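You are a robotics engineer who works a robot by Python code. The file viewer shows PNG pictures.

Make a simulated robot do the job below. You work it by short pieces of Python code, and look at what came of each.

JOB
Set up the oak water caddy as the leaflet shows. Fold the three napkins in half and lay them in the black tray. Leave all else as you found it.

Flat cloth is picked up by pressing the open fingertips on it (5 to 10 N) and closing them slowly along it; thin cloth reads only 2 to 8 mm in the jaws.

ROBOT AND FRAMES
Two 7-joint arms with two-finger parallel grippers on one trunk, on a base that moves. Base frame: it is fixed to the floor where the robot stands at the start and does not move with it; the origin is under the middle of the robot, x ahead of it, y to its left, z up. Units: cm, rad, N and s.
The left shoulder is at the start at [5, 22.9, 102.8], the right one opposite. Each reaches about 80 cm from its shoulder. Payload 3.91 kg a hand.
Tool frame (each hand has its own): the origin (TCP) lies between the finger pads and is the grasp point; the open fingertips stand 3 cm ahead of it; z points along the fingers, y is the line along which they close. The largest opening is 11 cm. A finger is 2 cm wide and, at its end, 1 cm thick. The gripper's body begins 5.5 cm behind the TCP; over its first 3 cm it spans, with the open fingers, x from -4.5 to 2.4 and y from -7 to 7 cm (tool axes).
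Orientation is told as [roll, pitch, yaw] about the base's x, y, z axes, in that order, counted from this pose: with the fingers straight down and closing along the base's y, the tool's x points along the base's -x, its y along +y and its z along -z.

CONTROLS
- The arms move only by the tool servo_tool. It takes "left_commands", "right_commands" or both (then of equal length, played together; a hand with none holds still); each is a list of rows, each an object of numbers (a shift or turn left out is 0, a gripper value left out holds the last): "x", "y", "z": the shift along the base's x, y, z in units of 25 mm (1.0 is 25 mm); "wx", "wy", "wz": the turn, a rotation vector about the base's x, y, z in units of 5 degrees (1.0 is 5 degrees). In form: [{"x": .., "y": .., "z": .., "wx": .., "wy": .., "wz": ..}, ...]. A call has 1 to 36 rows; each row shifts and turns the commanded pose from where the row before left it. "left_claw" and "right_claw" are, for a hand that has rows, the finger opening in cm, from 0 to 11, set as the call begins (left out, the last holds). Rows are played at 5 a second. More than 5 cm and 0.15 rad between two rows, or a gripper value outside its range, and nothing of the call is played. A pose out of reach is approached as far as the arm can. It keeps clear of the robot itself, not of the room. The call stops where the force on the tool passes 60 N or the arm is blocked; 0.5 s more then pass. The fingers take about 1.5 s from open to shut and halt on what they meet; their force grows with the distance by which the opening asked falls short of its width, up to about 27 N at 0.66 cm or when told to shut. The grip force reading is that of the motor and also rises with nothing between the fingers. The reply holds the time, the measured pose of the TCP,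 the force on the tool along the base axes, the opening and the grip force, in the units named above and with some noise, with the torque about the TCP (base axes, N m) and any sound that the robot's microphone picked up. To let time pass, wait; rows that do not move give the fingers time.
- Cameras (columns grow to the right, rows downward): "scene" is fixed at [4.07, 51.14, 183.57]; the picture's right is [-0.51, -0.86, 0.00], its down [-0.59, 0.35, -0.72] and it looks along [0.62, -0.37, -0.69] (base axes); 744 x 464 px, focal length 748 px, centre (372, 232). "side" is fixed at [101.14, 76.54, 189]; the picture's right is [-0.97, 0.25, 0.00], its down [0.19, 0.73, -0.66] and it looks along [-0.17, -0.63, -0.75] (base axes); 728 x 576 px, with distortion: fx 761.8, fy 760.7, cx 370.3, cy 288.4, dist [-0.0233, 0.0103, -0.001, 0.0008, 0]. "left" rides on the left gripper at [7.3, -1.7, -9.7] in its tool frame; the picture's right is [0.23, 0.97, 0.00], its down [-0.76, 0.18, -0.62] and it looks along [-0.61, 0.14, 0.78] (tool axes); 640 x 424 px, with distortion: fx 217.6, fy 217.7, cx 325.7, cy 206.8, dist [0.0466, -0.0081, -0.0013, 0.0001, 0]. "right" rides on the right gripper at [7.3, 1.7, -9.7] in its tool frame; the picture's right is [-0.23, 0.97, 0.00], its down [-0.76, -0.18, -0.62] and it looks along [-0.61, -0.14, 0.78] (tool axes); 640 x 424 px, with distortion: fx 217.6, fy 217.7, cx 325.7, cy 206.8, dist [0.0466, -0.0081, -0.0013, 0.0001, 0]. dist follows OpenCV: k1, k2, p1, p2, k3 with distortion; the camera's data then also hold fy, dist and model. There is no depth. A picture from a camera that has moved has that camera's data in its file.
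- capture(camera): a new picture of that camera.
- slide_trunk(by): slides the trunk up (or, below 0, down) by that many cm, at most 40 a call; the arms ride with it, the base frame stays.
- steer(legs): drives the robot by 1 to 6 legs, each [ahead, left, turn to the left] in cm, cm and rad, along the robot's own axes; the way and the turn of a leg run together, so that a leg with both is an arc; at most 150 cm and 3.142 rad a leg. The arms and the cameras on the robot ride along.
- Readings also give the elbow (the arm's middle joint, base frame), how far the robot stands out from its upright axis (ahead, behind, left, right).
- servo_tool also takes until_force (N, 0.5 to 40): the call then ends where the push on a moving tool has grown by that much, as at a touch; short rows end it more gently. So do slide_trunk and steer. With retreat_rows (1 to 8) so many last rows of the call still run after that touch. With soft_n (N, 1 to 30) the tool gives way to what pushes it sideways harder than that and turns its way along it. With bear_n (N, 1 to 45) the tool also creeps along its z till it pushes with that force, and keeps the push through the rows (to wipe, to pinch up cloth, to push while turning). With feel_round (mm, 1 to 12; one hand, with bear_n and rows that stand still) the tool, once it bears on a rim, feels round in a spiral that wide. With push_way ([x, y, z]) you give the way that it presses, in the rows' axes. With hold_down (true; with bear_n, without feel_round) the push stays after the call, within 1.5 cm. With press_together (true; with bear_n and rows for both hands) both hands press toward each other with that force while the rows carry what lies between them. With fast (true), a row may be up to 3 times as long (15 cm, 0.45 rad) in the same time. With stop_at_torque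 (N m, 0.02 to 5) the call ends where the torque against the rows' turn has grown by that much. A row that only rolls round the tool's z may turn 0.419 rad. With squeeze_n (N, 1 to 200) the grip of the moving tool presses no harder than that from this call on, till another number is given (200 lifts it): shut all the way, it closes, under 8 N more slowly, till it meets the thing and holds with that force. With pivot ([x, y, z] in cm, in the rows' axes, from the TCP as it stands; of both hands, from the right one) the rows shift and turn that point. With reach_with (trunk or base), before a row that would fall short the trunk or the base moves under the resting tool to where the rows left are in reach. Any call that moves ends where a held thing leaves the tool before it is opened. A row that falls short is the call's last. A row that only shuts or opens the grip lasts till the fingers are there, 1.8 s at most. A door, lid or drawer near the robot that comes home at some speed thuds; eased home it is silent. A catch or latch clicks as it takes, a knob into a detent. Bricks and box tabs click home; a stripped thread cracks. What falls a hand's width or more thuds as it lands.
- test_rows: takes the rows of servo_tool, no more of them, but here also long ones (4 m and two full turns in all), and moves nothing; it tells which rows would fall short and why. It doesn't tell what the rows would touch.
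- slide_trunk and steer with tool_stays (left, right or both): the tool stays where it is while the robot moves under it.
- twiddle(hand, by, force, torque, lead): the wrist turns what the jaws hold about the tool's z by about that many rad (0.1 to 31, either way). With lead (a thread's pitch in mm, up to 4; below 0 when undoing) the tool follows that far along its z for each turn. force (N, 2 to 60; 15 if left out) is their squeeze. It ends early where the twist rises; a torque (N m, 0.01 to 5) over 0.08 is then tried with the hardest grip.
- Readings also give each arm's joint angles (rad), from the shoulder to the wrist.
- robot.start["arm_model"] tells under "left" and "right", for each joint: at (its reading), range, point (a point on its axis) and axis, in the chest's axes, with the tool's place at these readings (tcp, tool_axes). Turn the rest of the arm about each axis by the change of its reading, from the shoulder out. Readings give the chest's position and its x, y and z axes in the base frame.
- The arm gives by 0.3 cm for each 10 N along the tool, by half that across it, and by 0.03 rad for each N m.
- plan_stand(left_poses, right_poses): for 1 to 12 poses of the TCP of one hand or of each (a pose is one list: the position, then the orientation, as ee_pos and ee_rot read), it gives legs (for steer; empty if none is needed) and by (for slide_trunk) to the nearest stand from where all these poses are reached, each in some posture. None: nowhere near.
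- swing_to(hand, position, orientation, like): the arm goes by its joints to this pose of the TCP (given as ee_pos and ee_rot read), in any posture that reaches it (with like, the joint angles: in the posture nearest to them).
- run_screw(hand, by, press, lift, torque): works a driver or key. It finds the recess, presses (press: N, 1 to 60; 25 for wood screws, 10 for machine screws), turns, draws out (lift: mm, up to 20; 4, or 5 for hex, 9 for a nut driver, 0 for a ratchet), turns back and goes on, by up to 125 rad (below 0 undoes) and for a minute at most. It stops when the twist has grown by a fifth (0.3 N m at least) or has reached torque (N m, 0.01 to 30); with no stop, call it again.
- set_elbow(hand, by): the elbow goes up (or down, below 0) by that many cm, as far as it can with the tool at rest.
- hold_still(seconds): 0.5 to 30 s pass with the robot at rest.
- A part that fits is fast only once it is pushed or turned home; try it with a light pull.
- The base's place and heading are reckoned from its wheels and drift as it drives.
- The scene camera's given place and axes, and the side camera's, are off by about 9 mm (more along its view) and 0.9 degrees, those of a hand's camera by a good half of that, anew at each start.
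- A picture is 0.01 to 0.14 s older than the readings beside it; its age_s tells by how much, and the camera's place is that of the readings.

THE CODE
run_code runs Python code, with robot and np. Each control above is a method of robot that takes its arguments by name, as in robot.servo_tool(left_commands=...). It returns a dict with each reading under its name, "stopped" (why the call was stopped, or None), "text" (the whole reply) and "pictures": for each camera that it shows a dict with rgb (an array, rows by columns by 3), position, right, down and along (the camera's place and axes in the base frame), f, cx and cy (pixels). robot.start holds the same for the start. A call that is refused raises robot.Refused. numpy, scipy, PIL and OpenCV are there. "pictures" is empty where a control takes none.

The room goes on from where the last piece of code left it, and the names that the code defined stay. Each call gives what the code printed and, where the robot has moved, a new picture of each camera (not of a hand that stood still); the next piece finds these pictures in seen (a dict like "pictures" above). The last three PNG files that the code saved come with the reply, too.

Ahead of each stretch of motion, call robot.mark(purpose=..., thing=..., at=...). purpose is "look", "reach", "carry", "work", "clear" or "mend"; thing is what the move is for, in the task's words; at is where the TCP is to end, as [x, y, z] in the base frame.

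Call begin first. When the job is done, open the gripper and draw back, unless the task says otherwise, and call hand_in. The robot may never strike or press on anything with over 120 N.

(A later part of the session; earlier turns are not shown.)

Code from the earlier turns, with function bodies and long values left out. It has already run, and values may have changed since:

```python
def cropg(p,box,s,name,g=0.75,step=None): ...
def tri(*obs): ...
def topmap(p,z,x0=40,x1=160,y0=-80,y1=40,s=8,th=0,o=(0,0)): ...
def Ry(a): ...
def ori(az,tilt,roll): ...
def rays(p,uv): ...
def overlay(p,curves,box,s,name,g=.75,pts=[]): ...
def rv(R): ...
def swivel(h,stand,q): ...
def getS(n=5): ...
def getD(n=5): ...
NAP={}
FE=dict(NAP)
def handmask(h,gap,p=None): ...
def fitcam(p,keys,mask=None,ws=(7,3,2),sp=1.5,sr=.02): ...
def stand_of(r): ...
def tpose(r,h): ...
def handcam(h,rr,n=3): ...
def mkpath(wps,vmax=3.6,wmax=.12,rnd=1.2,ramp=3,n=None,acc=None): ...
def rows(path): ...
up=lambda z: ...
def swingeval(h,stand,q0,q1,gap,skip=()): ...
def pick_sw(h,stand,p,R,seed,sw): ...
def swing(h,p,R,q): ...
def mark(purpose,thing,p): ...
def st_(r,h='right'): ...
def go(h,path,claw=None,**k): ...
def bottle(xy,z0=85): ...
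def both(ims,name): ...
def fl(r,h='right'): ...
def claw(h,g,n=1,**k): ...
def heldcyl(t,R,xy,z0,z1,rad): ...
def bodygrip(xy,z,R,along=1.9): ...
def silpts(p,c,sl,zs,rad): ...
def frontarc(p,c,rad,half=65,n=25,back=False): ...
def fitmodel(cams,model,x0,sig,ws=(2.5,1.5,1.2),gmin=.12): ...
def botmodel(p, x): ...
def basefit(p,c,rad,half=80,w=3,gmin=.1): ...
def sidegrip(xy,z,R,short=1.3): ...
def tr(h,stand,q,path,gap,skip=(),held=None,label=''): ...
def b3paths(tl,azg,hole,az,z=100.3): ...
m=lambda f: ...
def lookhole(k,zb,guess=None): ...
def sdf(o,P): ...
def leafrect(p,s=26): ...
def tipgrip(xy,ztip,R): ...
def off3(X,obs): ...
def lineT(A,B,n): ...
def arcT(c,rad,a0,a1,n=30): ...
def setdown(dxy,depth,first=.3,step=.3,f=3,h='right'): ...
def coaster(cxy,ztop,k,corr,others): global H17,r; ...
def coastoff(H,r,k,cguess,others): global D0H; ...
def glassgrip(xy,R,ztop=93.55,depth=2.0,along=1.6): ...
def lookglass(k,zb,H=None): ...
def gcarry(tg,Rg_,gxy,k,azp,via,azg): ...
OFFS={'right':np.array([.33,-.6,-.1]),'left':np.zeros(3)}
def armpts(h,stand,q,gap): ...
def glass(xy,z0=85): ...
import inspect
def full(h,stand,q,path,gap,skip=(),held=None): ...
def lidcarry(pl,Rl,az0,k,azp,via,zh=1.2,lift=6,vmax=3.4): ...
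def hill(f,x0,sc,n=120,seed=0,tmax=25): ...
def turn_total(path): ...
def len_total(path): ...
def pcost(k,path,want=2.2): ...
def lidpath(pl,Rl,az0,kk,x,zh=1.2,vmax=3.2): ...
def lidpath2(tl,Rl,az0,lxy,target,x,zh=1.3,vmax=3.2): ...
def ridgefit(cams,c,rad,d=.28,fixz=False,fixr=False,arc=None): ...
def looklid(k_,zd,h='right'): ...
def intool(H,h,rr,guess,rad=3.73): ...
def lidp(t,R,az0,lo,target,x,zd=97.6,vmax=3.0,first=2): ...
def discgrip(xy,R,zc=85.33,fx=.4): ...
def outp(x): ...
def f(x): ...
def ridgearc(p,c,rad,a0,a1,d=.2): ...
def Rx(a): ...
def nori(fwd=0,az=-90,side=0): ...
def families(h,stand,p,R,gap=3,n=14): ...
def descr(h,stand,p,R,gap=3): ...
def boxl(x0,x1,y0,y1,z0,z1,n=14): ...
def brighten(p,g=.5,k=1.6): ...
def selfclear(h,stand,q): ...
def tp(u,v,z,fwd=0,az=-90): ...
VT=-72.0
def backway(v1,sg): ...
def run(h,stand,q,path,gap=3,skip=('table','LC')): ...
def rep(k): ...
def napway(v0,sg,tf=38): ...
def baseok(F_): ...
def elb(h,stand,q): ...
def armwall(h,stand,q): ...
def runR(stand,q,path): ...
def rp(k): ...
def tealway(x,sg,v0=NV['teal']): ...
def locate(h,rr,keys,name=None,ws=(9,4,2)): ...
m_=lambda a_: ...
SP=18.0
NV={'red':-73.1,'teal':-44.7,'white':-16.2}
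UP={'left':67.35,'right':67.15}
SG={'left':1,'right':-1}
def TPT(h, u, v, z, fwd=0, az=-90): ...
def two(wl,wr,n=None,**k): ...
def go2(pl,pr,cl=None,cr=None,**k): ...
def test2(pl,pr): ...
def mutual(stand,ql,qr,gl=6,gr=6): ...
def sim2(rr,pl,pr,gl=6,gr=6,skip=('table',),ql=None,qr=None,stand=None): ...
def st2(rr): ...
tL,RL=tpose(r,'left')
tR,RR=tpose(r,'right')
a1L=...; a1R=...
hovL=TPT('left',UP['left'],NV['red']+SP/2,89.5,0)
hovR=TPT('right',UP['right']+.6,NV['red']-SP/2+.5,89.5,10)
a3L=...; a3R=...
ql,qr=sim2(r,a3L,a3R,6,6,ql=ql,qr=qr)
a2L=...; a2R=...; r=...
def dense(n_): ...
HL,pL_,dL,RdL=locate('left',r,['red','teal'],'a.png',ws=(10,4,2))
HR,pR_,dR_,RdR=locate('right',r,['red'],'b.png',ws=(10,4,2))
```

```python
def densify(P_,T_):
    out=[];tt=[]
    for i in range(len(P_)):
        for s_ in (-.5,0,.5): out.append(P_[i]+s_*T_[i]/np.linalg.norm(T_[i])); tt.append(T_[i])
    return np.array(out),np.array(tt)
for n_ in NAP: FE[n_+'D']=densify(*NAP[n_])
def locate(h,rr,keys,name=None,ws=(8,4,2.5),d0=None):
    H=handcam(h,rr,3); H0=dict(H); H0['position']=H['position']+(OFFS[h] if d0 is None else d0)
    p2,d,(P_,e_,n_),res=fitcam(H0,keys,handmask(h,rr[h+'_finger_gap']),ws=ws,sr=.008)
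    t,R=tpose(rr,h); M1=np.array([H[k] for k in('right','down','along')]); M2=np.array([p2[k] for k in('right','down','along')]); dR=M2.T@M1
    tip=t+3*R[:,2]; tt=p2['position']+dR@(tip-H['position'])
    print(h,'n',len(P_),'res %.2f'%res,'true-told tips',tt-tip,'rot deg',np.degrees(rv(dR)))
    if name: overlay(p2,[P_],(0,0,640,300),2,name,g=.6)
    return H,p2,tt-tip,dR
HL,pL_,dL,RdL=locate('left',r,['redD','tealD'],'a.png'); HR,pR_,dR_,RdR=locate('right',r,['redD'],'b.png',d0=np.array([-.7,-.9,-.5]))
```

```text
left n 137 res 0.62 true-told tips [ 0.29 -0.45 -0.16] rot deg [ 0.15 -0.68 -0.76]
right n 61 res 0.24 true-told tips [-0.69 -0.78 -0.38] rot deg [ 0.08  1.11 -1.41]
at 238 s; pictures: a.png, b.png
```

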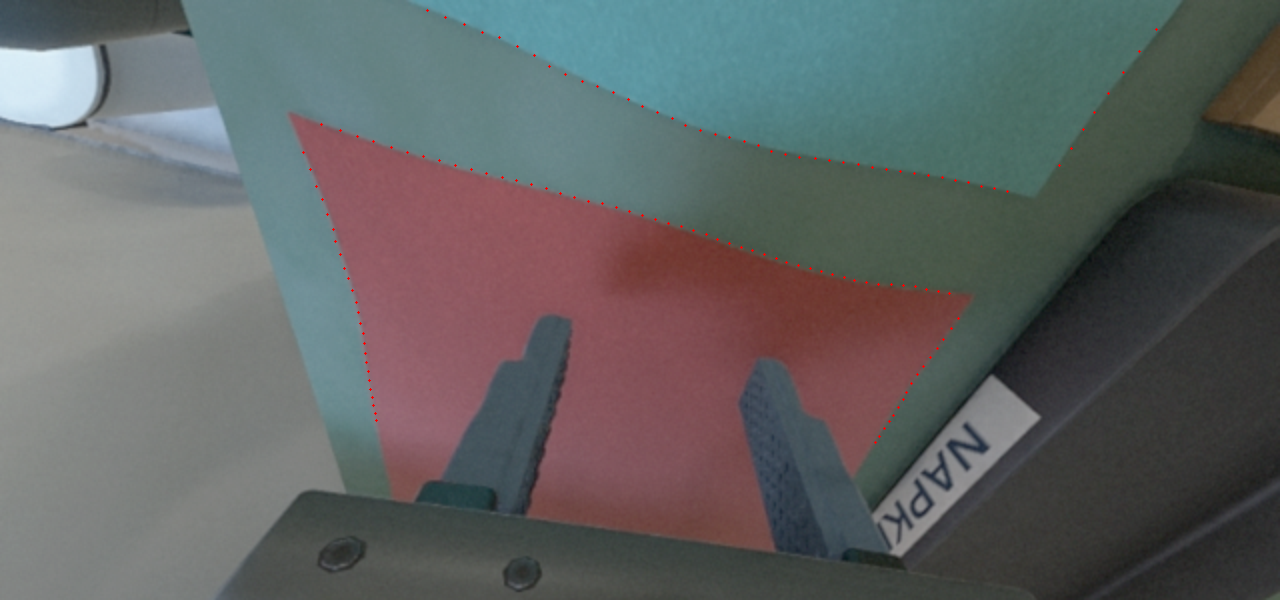

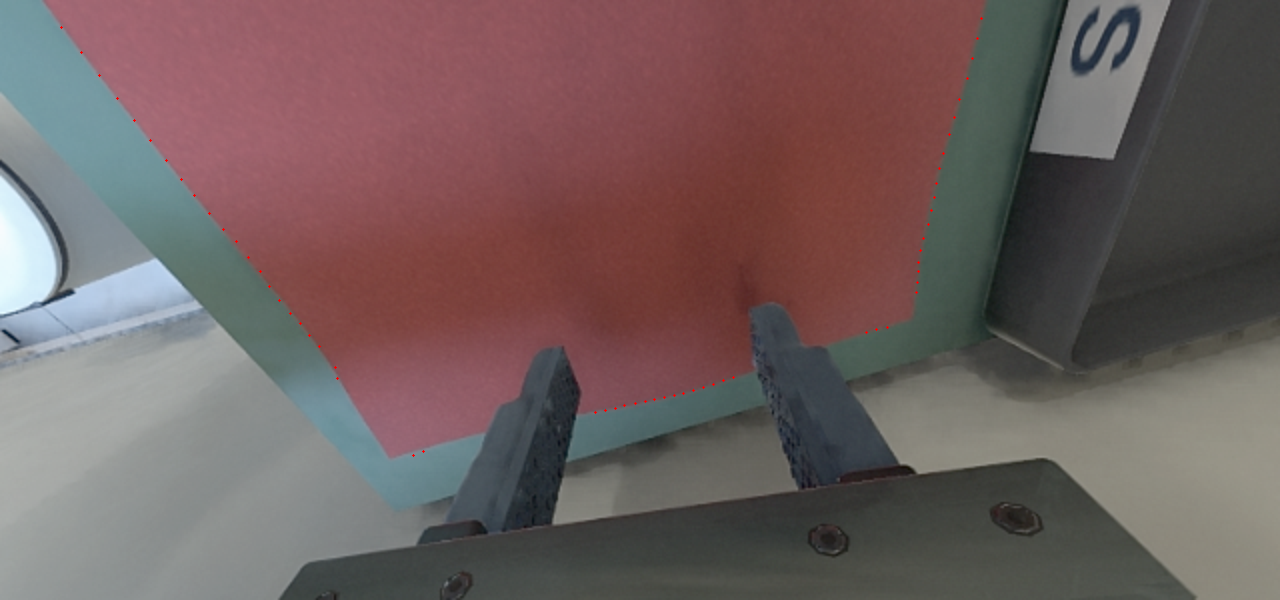

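```python
OFFS['left']=np.array([.29,-.45,-.16]); OFFS['right']=np.array([-.69,-.8,-.38]); LEV={'left':-.4,'right':.7}
def pinchpose(h,n_,z): return TPT(h,UP[h],NV[n_]+SG[h]*SP/2,z,LEV[h])
a3L,a3R=two([tpose(r,'left'),pinchpose('left','red',85.45)],[tpose(r,'right'),pinchpose('right','red',85.45)],vmax=1.6,ramp=2)
sim2(r,a3L,a3R)
mark('reach','napkin',a3L[-1][0])
r=go2(a3L,a3R); st2(r)
if r['stopped'] is None:
    F0={h:(np.array(r[h+'_force']),np.array(r[h+'_ft_torque'])) for h in SG}
    mark('work','napkin',a3L[-1][0])
    r=robot.servo_tool(left_commands=[{}]*3,right_commands=[{}]*3,bear_n=7); st2(r)
```

```text
5 rows
 L mg 0.37 sp 0.03 cl (9.6, 'trayN', 'body', 5) self 5.2 wall 21.1 tab 19.3 sw [-79, -79] 
 R mg 0.11 sp 0.07 cl (3.1, 'wall', 'wrist', 4) self 5.5 wall 3.1 tab 12.9 sw [166, 165]
 elbow-wall 5.7 mutual (2.5, 'body', 'cam') 
 ql [ 1.35 -0.03 -1.98  1.36  1.42 -1.14  0.2 ] qr [ 0.33  0.18 -0.17  1.61  0.24 -1.89  1.45]
left stop: None | t 238.9 | T [ 67.01 -63.64  88.56] z [-0.007, 0.007, -1.0] gap 5.98 grip 0.1 F [0.  0.  1.4] M [-0.01 -0.01  0.  ] 
   q [ 1.34 -0.03 -1.97  1.36  1.42 -1.15  0.2 ] sw -80 elbow [ 70.77 -36.67 120.2 ] stand [ 31.4  -45.39 -17.57 128.07]
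   ["left joints allow a turn about the tool's z of: [3.142, -2.793]", "right joints allow a turn about the tool's z of: [1.396, -5.061]"]
right stop: None | t 238.9 | T [ 67.77 -81.26  88.8 ] z [0.011, -0.001, -1.0] gap 5.95 grip 0.0 F [-0.22 -0.05  0.  ] M [ 0.01 -0.02 -0.01] 
   q [ 0.33  0.18 -0.17  1.61  0.24 -1.89  1.45] sw 165 elbow [ 38.89 -77.28  99.79] stand [ 31.4  -45.39 -17.57 128.07]
   ["left joints allow a turn about the tool's z of: [3.142, -2.793]", "right joints allow a turn about the tool's z of: [1.396, -5.061]"]
   right elbow-wall 5.7 self 5.6
left stop: None | t 239.8 | T [ 67.05 -63.62  88.22] z [-0.012, 0.0, -1.0] gap 5.98 grip 0.0 F [ 0.19 -0.05  0.7 ] M [-0.    0.03  0.  ] 
   q [ 1.33 -0.03 -1.97  1.35  1.42 -1.14  0.19] sw -80 elbow [ 70.68 -36.67 119.91] stand [ 31.31 -45.34 -17.57 128.07]
   ['left_mean force: [0.14, 0.07, 0.96]', 'right_mean force: [-0.55, -0.42, 3.91]', "left joints allow a turn about the tool's z of: [3.142, -2.793]", "right joints allow a turn about the tool's z of: [1.396, -5.061]"]
right stop: None | t 239.8 | T [ 67.8  -81.32  88.52] z [0.016, -0.005, -1.0] gap 5.95 grip 0.0 F [-2.3   0.29  7.3 ] M [ 0.   -0.03 -0.02] 
   q [ 0.33  0.18 -0.17  1.6   0.23 -1.88  1.45] sw 165 elbow [ 38.81 -77.28  99.77] stand [ 31.31 -45.34 -17.57 128.07]
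   ['left_mean force: [0.14, 0.07, 0.96]', 'right_mean force: [-0.55, -0.42, 3.91]', "left joints allow a turn about the tool's z of: [3.142, -2.793]", "right joints allow a turn about the tool's z of: [1.396, -5.061]"]
   right elbow-wall 5.8 self 5.6
at 240 s; pictures: scene, right, left, side
```

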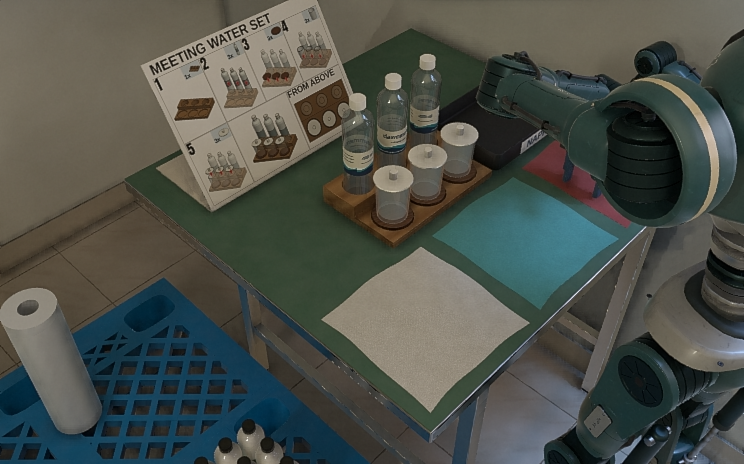

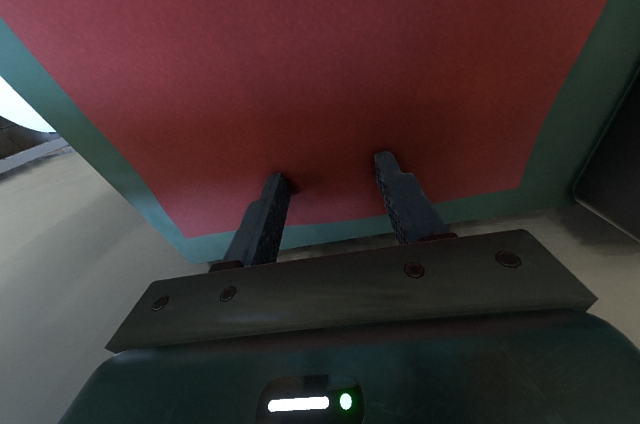

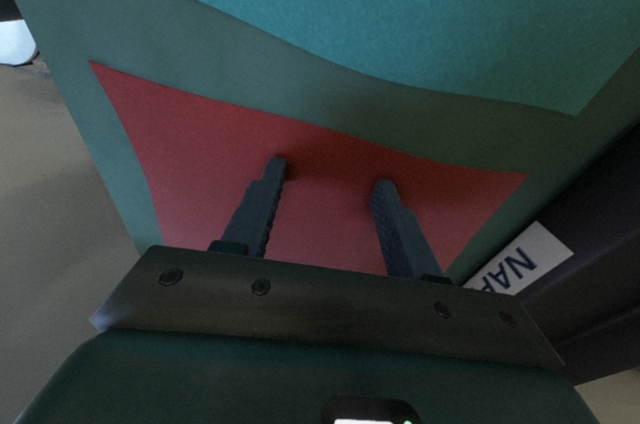

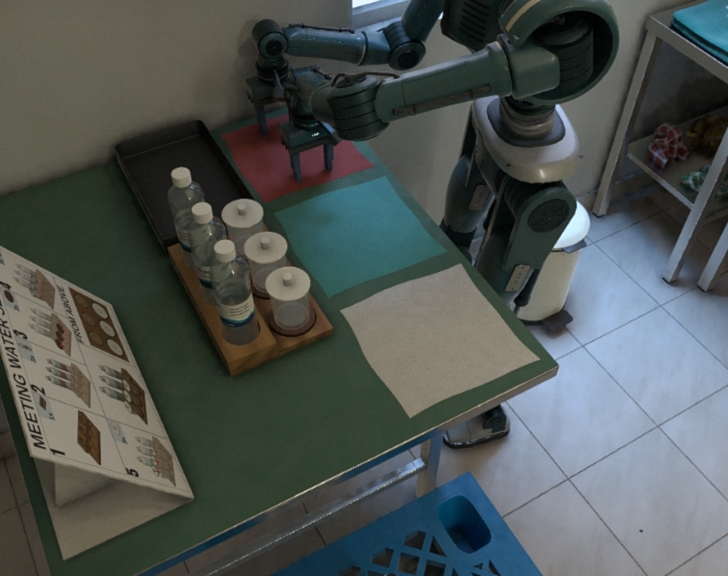

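```python
r=robot.servo_tool(left_commands=[{}]*5,right_commands=[{}]*5,bear_n=7); st2(r); print(r['text'][-300:])
```

```text
left stop: None | t 241.0 | T [ 67.01 -63.61  88.01] z [-0.007, -0.0, -1.0] gap 5.98 grip 0.1 F [-0.28  1.31  7.4 ] M [ 0.04 -0.14  0.03] 
   q [ 1.32 -0.03 -1.97  1.35  1.41 -1.14  0.2 ] sw -80 elbow [ 70.68 -36.67 119.8 ] stand [ 31.28 -45.33 -17.57 128.06]
   ['left_mean force: [-0.51, 1.03, 5.61]', 'right_mean force: [-1.01, -0.59, 7.21]', "left joints allow a turn about the tool's z of: [3.142, -3.316]", "right joints allow a turn about the tool's z of: [1.396, -5.061]"]
right stop: None | t 241.0 | T [ 67.79 -81.31  88.52] z [0.016, -0.005, -1.0] gap 5.95 grip 0.1 F [-0.95 -0.48  7.1 ] M [ 0.03  0.05 -0.01] 
   q [ 0.33  0.18 -0.17  1.6   0.23 -1.88  1.45] sw 165 elbow [ 38.81 -77.28  99.77] stand [ 31.28 -45.33 -17.57 128.06]
   ['left_mean force: [-0.51, 1.03, 5.61]', 'right_mean force: [-1.01, -0.59, 7.21]', "left joints allow a turn about the tool's z of: [3.142, -3.316]", "right joints allow a turn about the tool's z of: [1.396, -5.061]"]
   right elbow-wall 5.8 self 5.6
tool's z of: [1.396, -5.061]
trunk travel left (down, up): [-50.0, 0.3]
robot x, y, heading: [41.93, -35.93, -0.055]
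stands out: [51.0, 30.0, 30.0, 34.0]
chest position: [41.63, -36.05, 128.06]
chest axes: [[0.9986, -0.0536, 0.0011], [0.0536, 0.9986, -0.0004], [-0.0011, 0.0005, 1.0]]
stops so far: 3
at 241 s; pictures: scene, side
```

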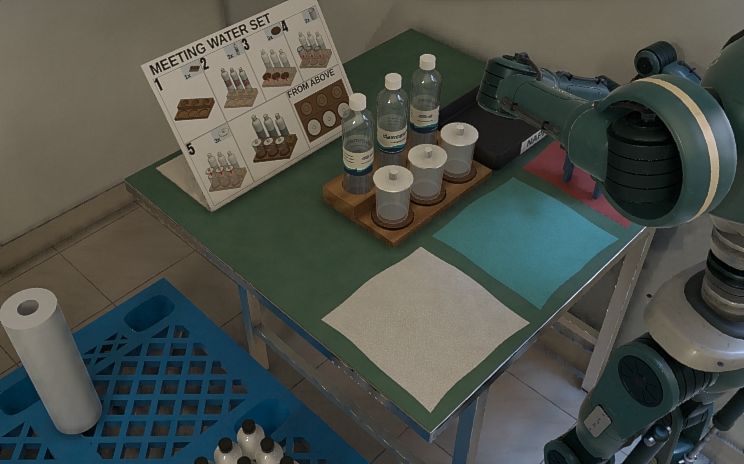

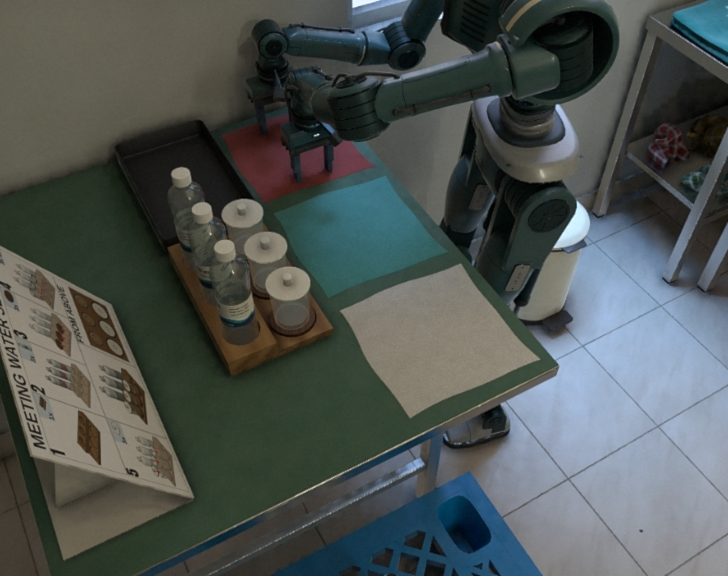

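```python
tL,RL=tpose(r,'left'); lev=rows([(tL,RL),(tL,Ry(-np.radians(.4))@RL)]); LEV['left']=0.0
r=robot.servo_tool(left_commands=lev+[{}]*14,right_commands=[{}]*15,left_claw=0,right_claw=0,bear_n=7,squeeze_n=15); st2(r)
Dn=getD(); cropg(Dn,(190,70,400,230),6,'a.png',g=.6);
```

```text
left stop: None | t 244.6 | T [ 67.07 -63.69  88.  ] z [-0.002, -0.003, -1.0] gap 0.2 grip 16.6 F [0.4  1.55 7.5 ] M [0.02 0.06 0.01] 
   q [ 1.32 -0.03 -1.97  1.35  1.4  -1.14  0.2 ] sw -81 elbow [ 70.67 -36.66 119.68] stand [ 31.3  -45.32 -17.57 128.06]
   ['left_mean force: [-0.53, -0.01, 6.79]', 'right_mean force: [0.61, 0.29, 6.89]', "left joints allow a turn about the tool's z of: [3.142, -3.316]", "right joints allow a turn about the tool's z of: [1.396, -5.061]"]
right stop: None | t 244.6 | T [ 67.88 -81.23  88.51] z [0.017, -0.004, -1.0] gap 0.61 grip 16.8 F [ 1.62 -0.52  6.5 ] M [ 0.04 -0.05  0.01] 
   q [ 0.33  0.18 -0.17  1.6   0.23 -1.88  1.44] sw 165 elbow [ 38.8  -77.18  99.79] stand [ 31.3  -45.32 -17.57 128.06]
   ['left_mean force: [-0.53, -0.01, 6.79]', 'right_mean force: [0.61, 0.29, 6.89]', "left joints allow a turn about the tool's z of: [3.142, -3.316]", "right joints allow a turn about the tool's z of: [1.396, -5.061]"]
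   right elbow-wall 5.9 self 5.5
at 245 s; pictures: scene, right, left, side, a.png
```

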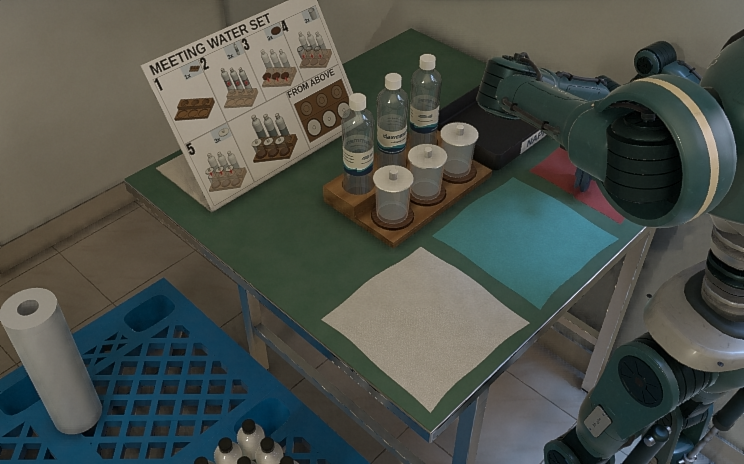

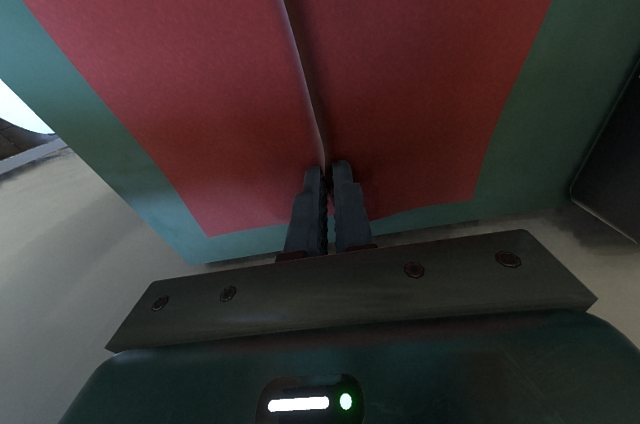

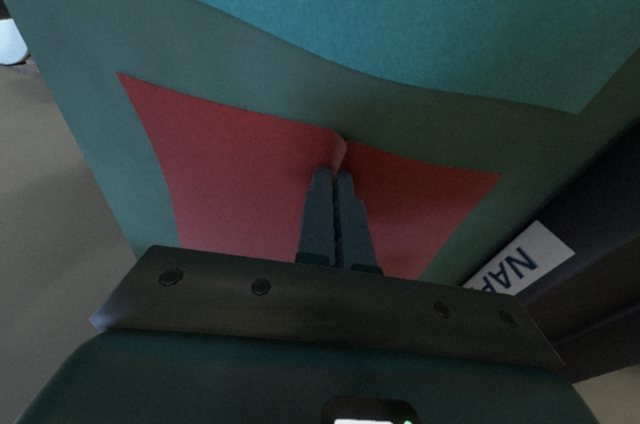

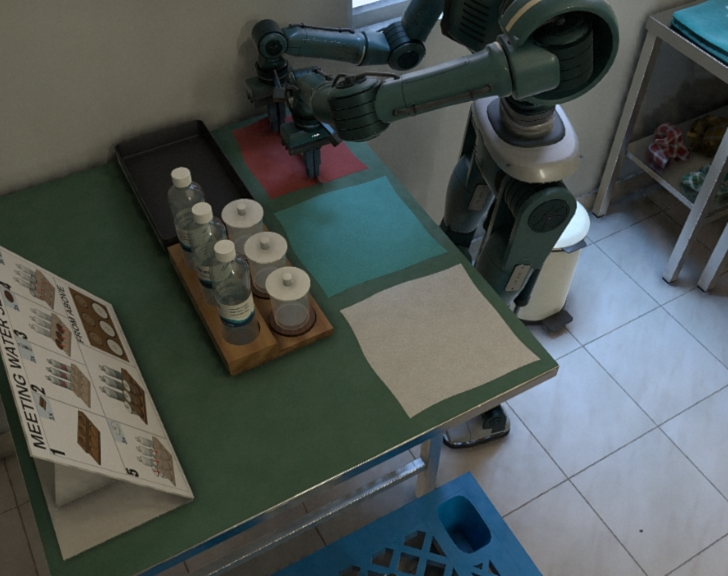

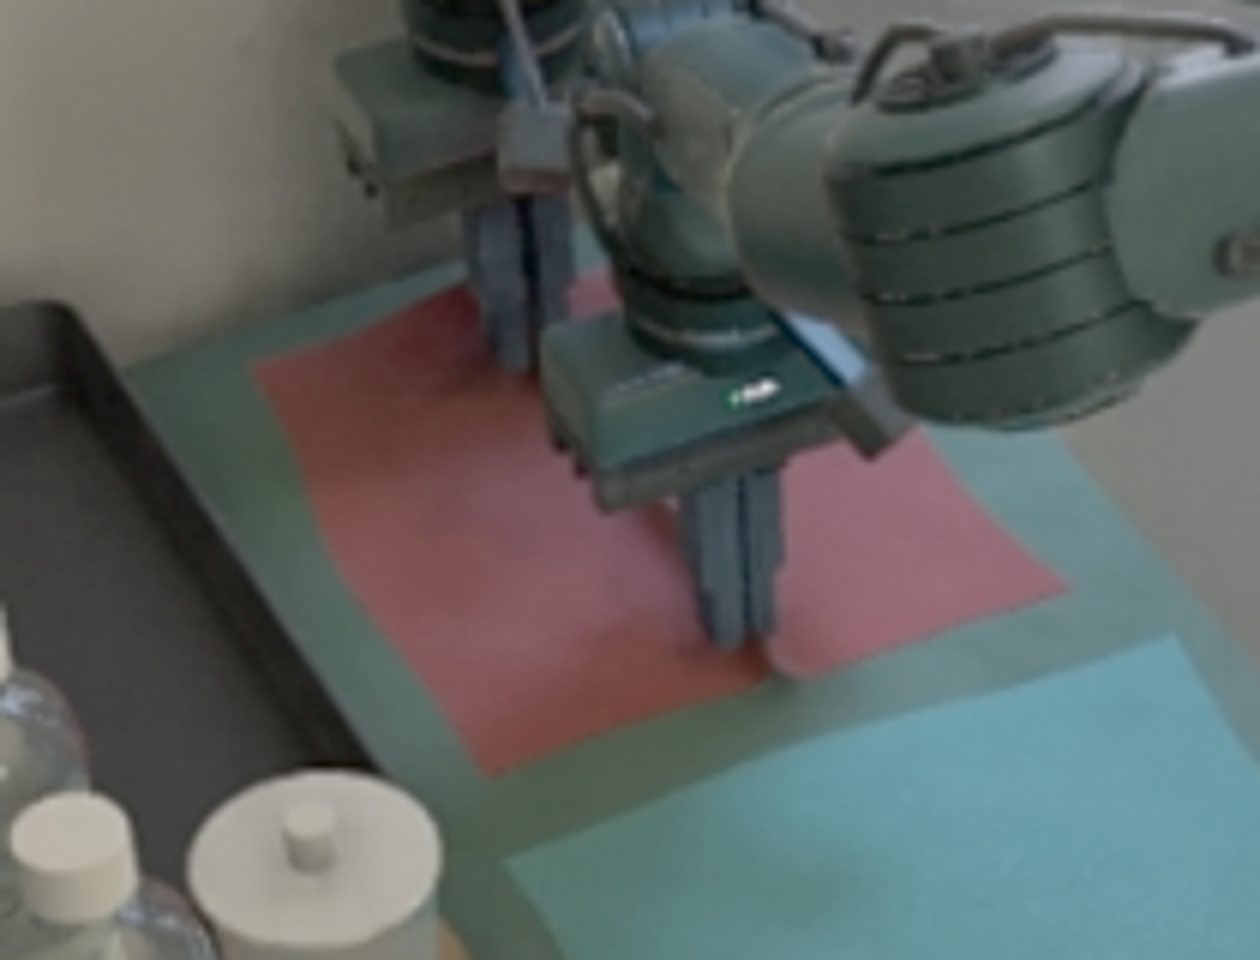

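```python
def truecam(h,rr,n=3,dR=None):
    H=handcam(h,rr,n); t,R=tpose(rr,h); tip=t+3*R[:,2]; dR=np.eye(3) if dR is None else dR
    H['position']=tip+OFFS[h]+dR@(H['position']-tip)
    for k_ in('right','down','along'): H[k_]=dR@H[k_]
    return H
HL=truecam('left',r,dR=RdL); HR=truecam('right',r,dR=RdR)
both([topmap(HL,85.05,50,84,-92,-56,s=18),topmap(HR,85.05,50,84,-92,-56,s=18)],'c.png')
def W(h,pts): return [TPT(h,u,v+SG[h]*SP/2,z,f) for u,v,z,f in pts]
v0=NV['red']
lift=[(68.2,v0,88.5,9),(71,v0+.4,95,24),(77,VT,100.7,34)]
over=[(91,VT,100.9,38),(96,VT,99.3,38)]
lay=[(96,VT,95.6,36),(89.3,VT,87.2,28)]
pl,pr=two([tpose(r,'left')]+W('left',lift+over),[tpose(r,'right')]+W('right',lift+over),vmax=2.6,ramp=5)
ql,qr=sim2(r,pl,pr,.5,.5)
pl2,pr2=two([pl[-1]]+W('left',lay),[pr[-1]]+W('right',lay),vmax=1.6,ramp=2)
sim2(r,pl2,pr2,2.5,2.5,ql=ql,qr=qr); test2(pl+pl2[1:],pr+pr2[1:])
```

```text
20 rows
 L mg 0.35 sp 0.09 cl (7.8, 'B2', 'cam', 20) self 5.2 wall 21.1 tab 18.7 sw [-81, -78, -72, -66, -64, -63, -64] 
 R mg 0.13 sp 0.13 cl (3.2, 'wall', 'wrist', 0) self 5.0 wall 3.2 tab 12.8 sw [165, 166, 168, 170, 172, 172, 173]
 elbow-wall 5.8 mutual (2.9, 'body', 'cam') 
 ql [ 1.59 -0.02 -2.06  1.    1.14 -1.07  0.02] qr [ 0.92 -0.03 -0.16  0.93  0.22 -1.19  1.41]
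11 rows
 L mg 0.34 sp 0.04 cl (1.5, 'trayN', 'finger', 11) self 5.0 wall 22.2 tab 18.7 sw [-64, -65, -66, -67] 
 R mg 0.37 sp 0.04 cl (1.5, 'trayN', 'finger', 11) self 4.9 wall 4.2 tab 14.9 sw [173, 173, 173, 172]
 elbow-wall 7.3 mutual (2.9, 'body', 'cam') 
 ql [ 1.39 -0.06 -2.09  0.96  1.15 -1.01  0.06] qr [ 0.72  0.01 -0.18  0.96  0.2  -1.19  1.4 ]
test: every row is in reach
at 245 s; pictures: scene, side, c.png
```

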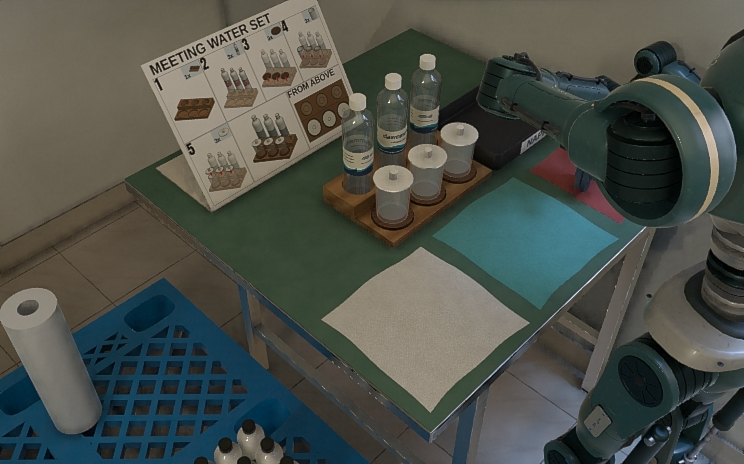

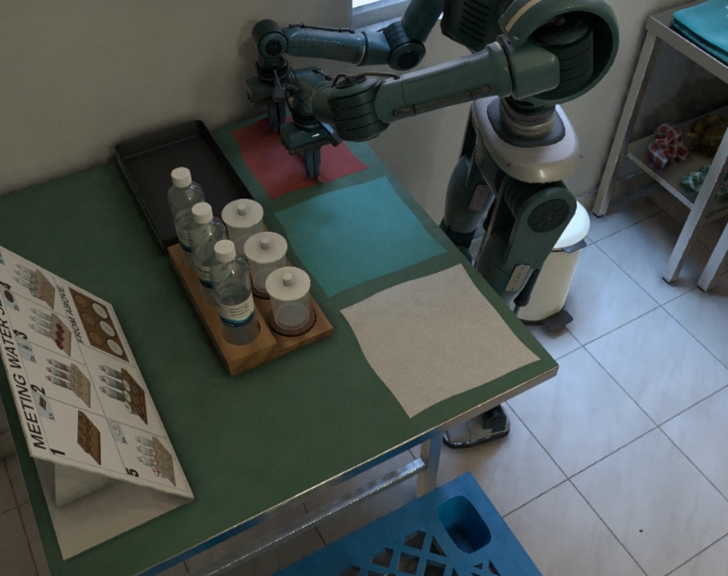

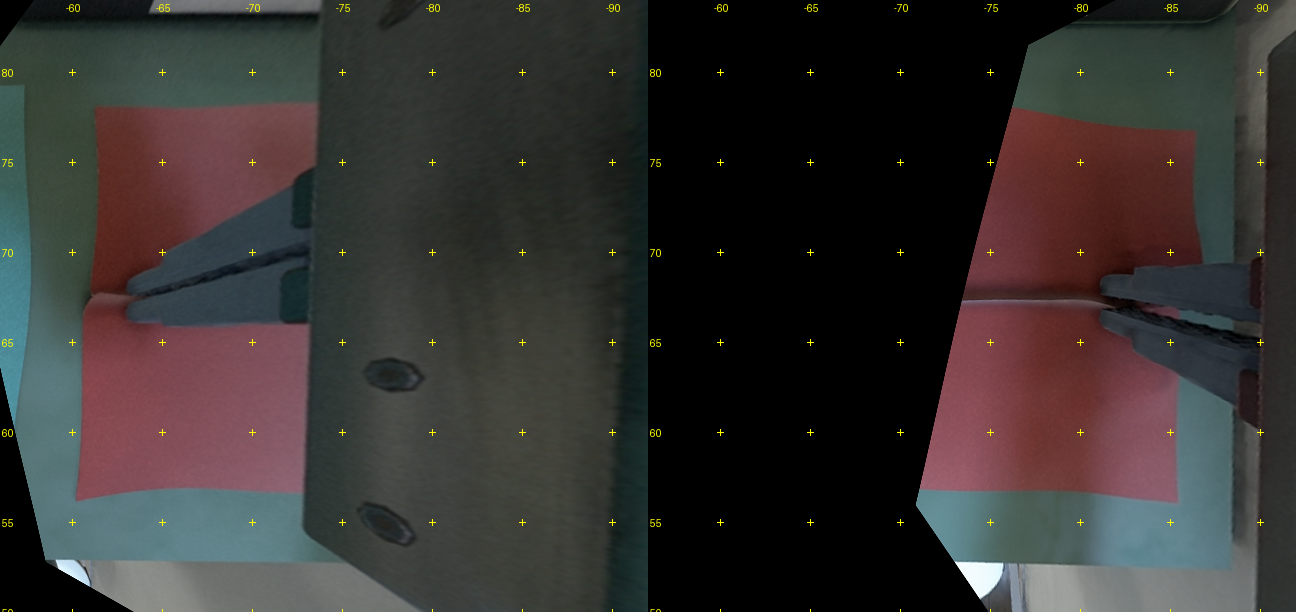

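```python
lift=[(68.0,v0,88.5,9),(70.3,v0+.4,95,24),(76,VT,101.2,35)]
over=[(90,VT,101.2,38),(95,VT,99.3,38)]
pl,pr=two([tpose(r,'left')]+W('left',lift+over),[tpose(r,'right')]+W('right',lift+over),vmax=2.4,ramp=6)
sim2(r,pl,pr,.5,.5)
mark('carry','napkin',pl[-1][0])
r=go2(pl,pr); st2(r)
Dn=getD(); Sn=getS(); both([cropg(Dn,(100,60,300,260),5,'a.png',g=.55),cropg(Sn,(420,10,620,210),5,'a.png',g=.55)],'a.png')
```

```text
22 rows
 L mg 0.34 sp 0.08 cl (8.7, 'B2', 'cam', 22) self 5.2 wall 21.1 tab 18.7 sw [-81, -79, -73, -68, -64, -63, -63, -63] 
 R mg 0.13 sp 0.11 cl (3.2, 'wall', 'wrist', 0) self 5.0 wall 3.2 tab 12.8 sw [165, 166, 167, 169, 171, 172, 173, 173]
 elbow-wall 5.8 mutual (2.9, 'body', 'cam') 
 ql [ 1.6  -0.01 -2.07  1.05  1.13 -1.09  0.06] qr [ 0.88 -0.02 -0.16  1.01  0.22 -1.22  1.41]
left stop: None | t 249.6 | T [ 92.82 -62.56 101.55] z [0.616, 0.001, -0.788] gap 0.2 grip 16.0 F [ 0.   -2.79  0.6 ] M [-0.06  0.05 -0.04] 
   q [ 1.59 -0.   -2.05  1.06  1.11 -1.1   0.06] sw -65 elbow [ 72.03 -36.2  127.8 ] stand [ 31.37 -45.38 -17.57 128.1 ]
   ["left joints allow a turn about the tool's z of: [3.142, -3.84]", "right joints allow a turn about the tool's z of: [1.92, -4.887]"]
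right stop: None | t 249.6 | T [ 93.76 -80.14 101.56] z [0.606, 0.004, -0.795] gap 0.2 grip 14.8 F [-0.83  2.8  -0.4 ] M [ 0.05 -0.09  0.05] 
   q [ 0.87 -0.03 -0.14  1.    0.2  -1.23  1.4 ] sw 174 elbow [ 53.48 -75.17 109.7 ] stand [ 31.37 -45.38 -17.57 128.1 ]
   ["left joints allow a turn about the tool's z of: [3.142, -3.84]", "right joints allow a turn about the tool's z of: [1.92, -4.887]"]
   right elbow-wall 7.4 self 4.9
at 251 s; pictures: scene, right, left, side, a.png
```

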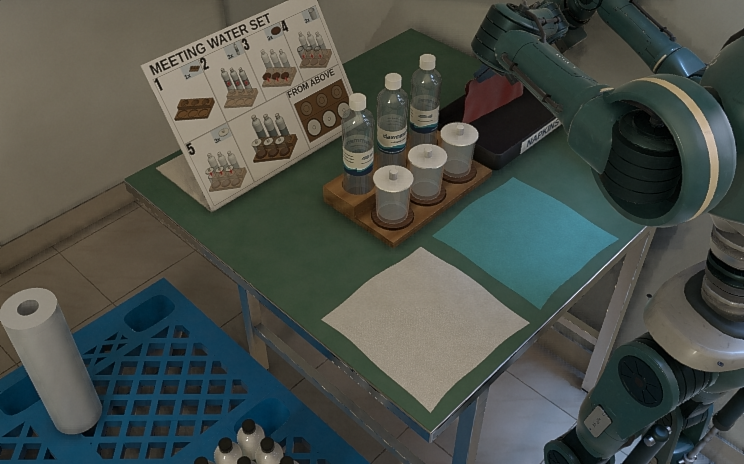

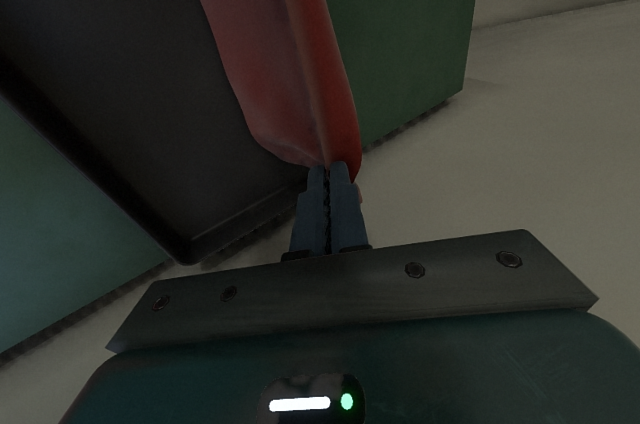

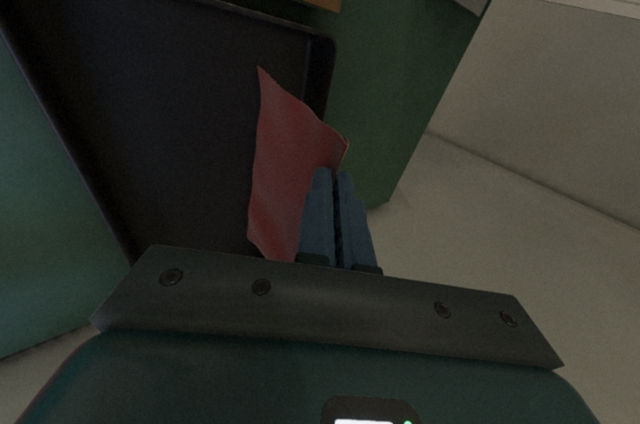

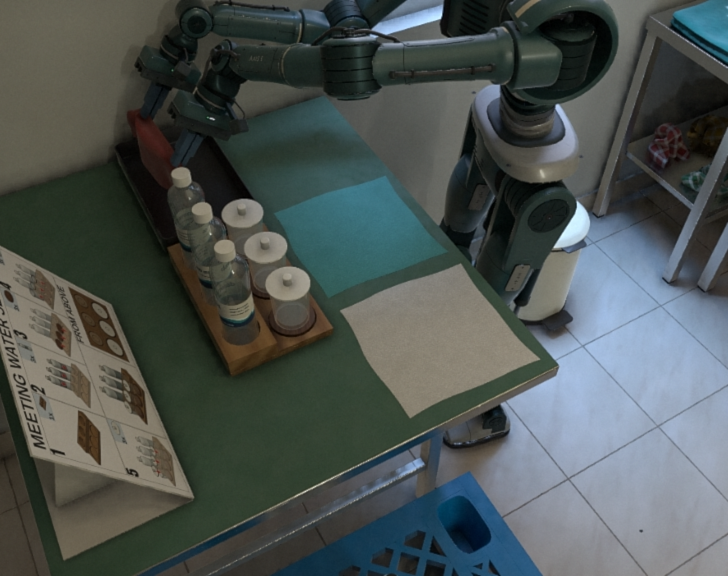

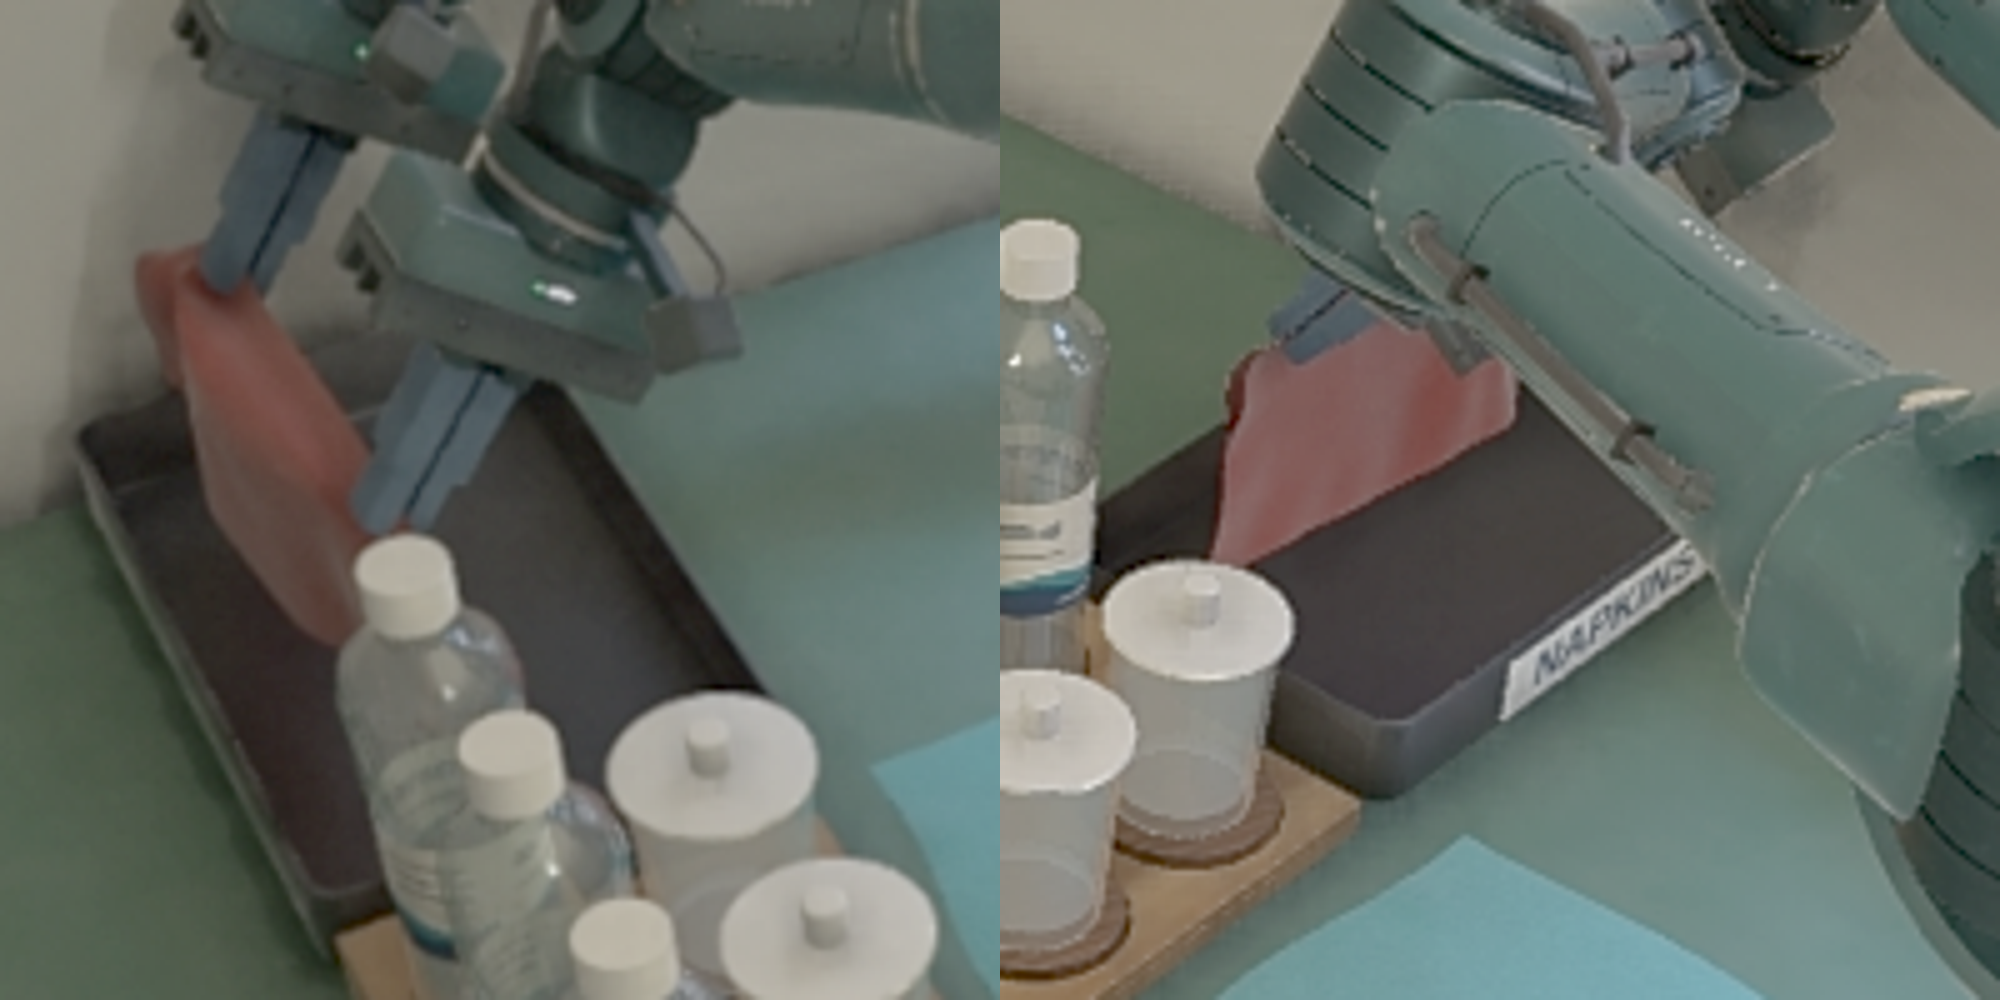

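```python
HL=truecam('left',r,dR=RdL); HR=truecam('right',r,dR=RdR)
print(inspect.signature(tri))
a=cropg(HL,(200,40,400,280),5,'a.png',g=.45); b_=cropg(HR,(170,0,400,240),5,'a.png',g=.45); both([a,b_],'a.png')
def tri2(obs):
    A=np.zeros((3,3)); b=np.zeros(3); L=[]
    for p,uv in obs:
        d=rays(p,np.array([uv],float))[0]; d=d/np.linalg.norm(d); M=np.eye(3)-np.outer(d,d); A+=M; b+=M@p['position']; L.append((M,p['position']))
    x=np.linalg.solve(A,b); return x,[round(float(np.linalg.norm(M@(x-o))),2) for M,o in L]
print(tri2([(HL,(259,66)),(Sn,(462,123))])); print(tri2([(HL,(248,237)),(Sn,(522.5,95)),(HR,(253,138))]))
```

```text
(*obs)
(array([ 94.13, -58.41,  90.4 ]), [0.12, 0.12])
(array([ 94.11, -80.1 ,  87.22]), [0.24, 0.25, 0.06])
at 251 s; pictures: none, as the robot has not moved
```

```python
a=cropg(HL,(200,40,400,280),4,'d.png',g=.42); b_=cropg(HR,(170,0,400,240),4,'d.png',g=.42); im=both([a,b_],'e.png')
```

```text
at 251 s; pictures: d.png, e.png
```

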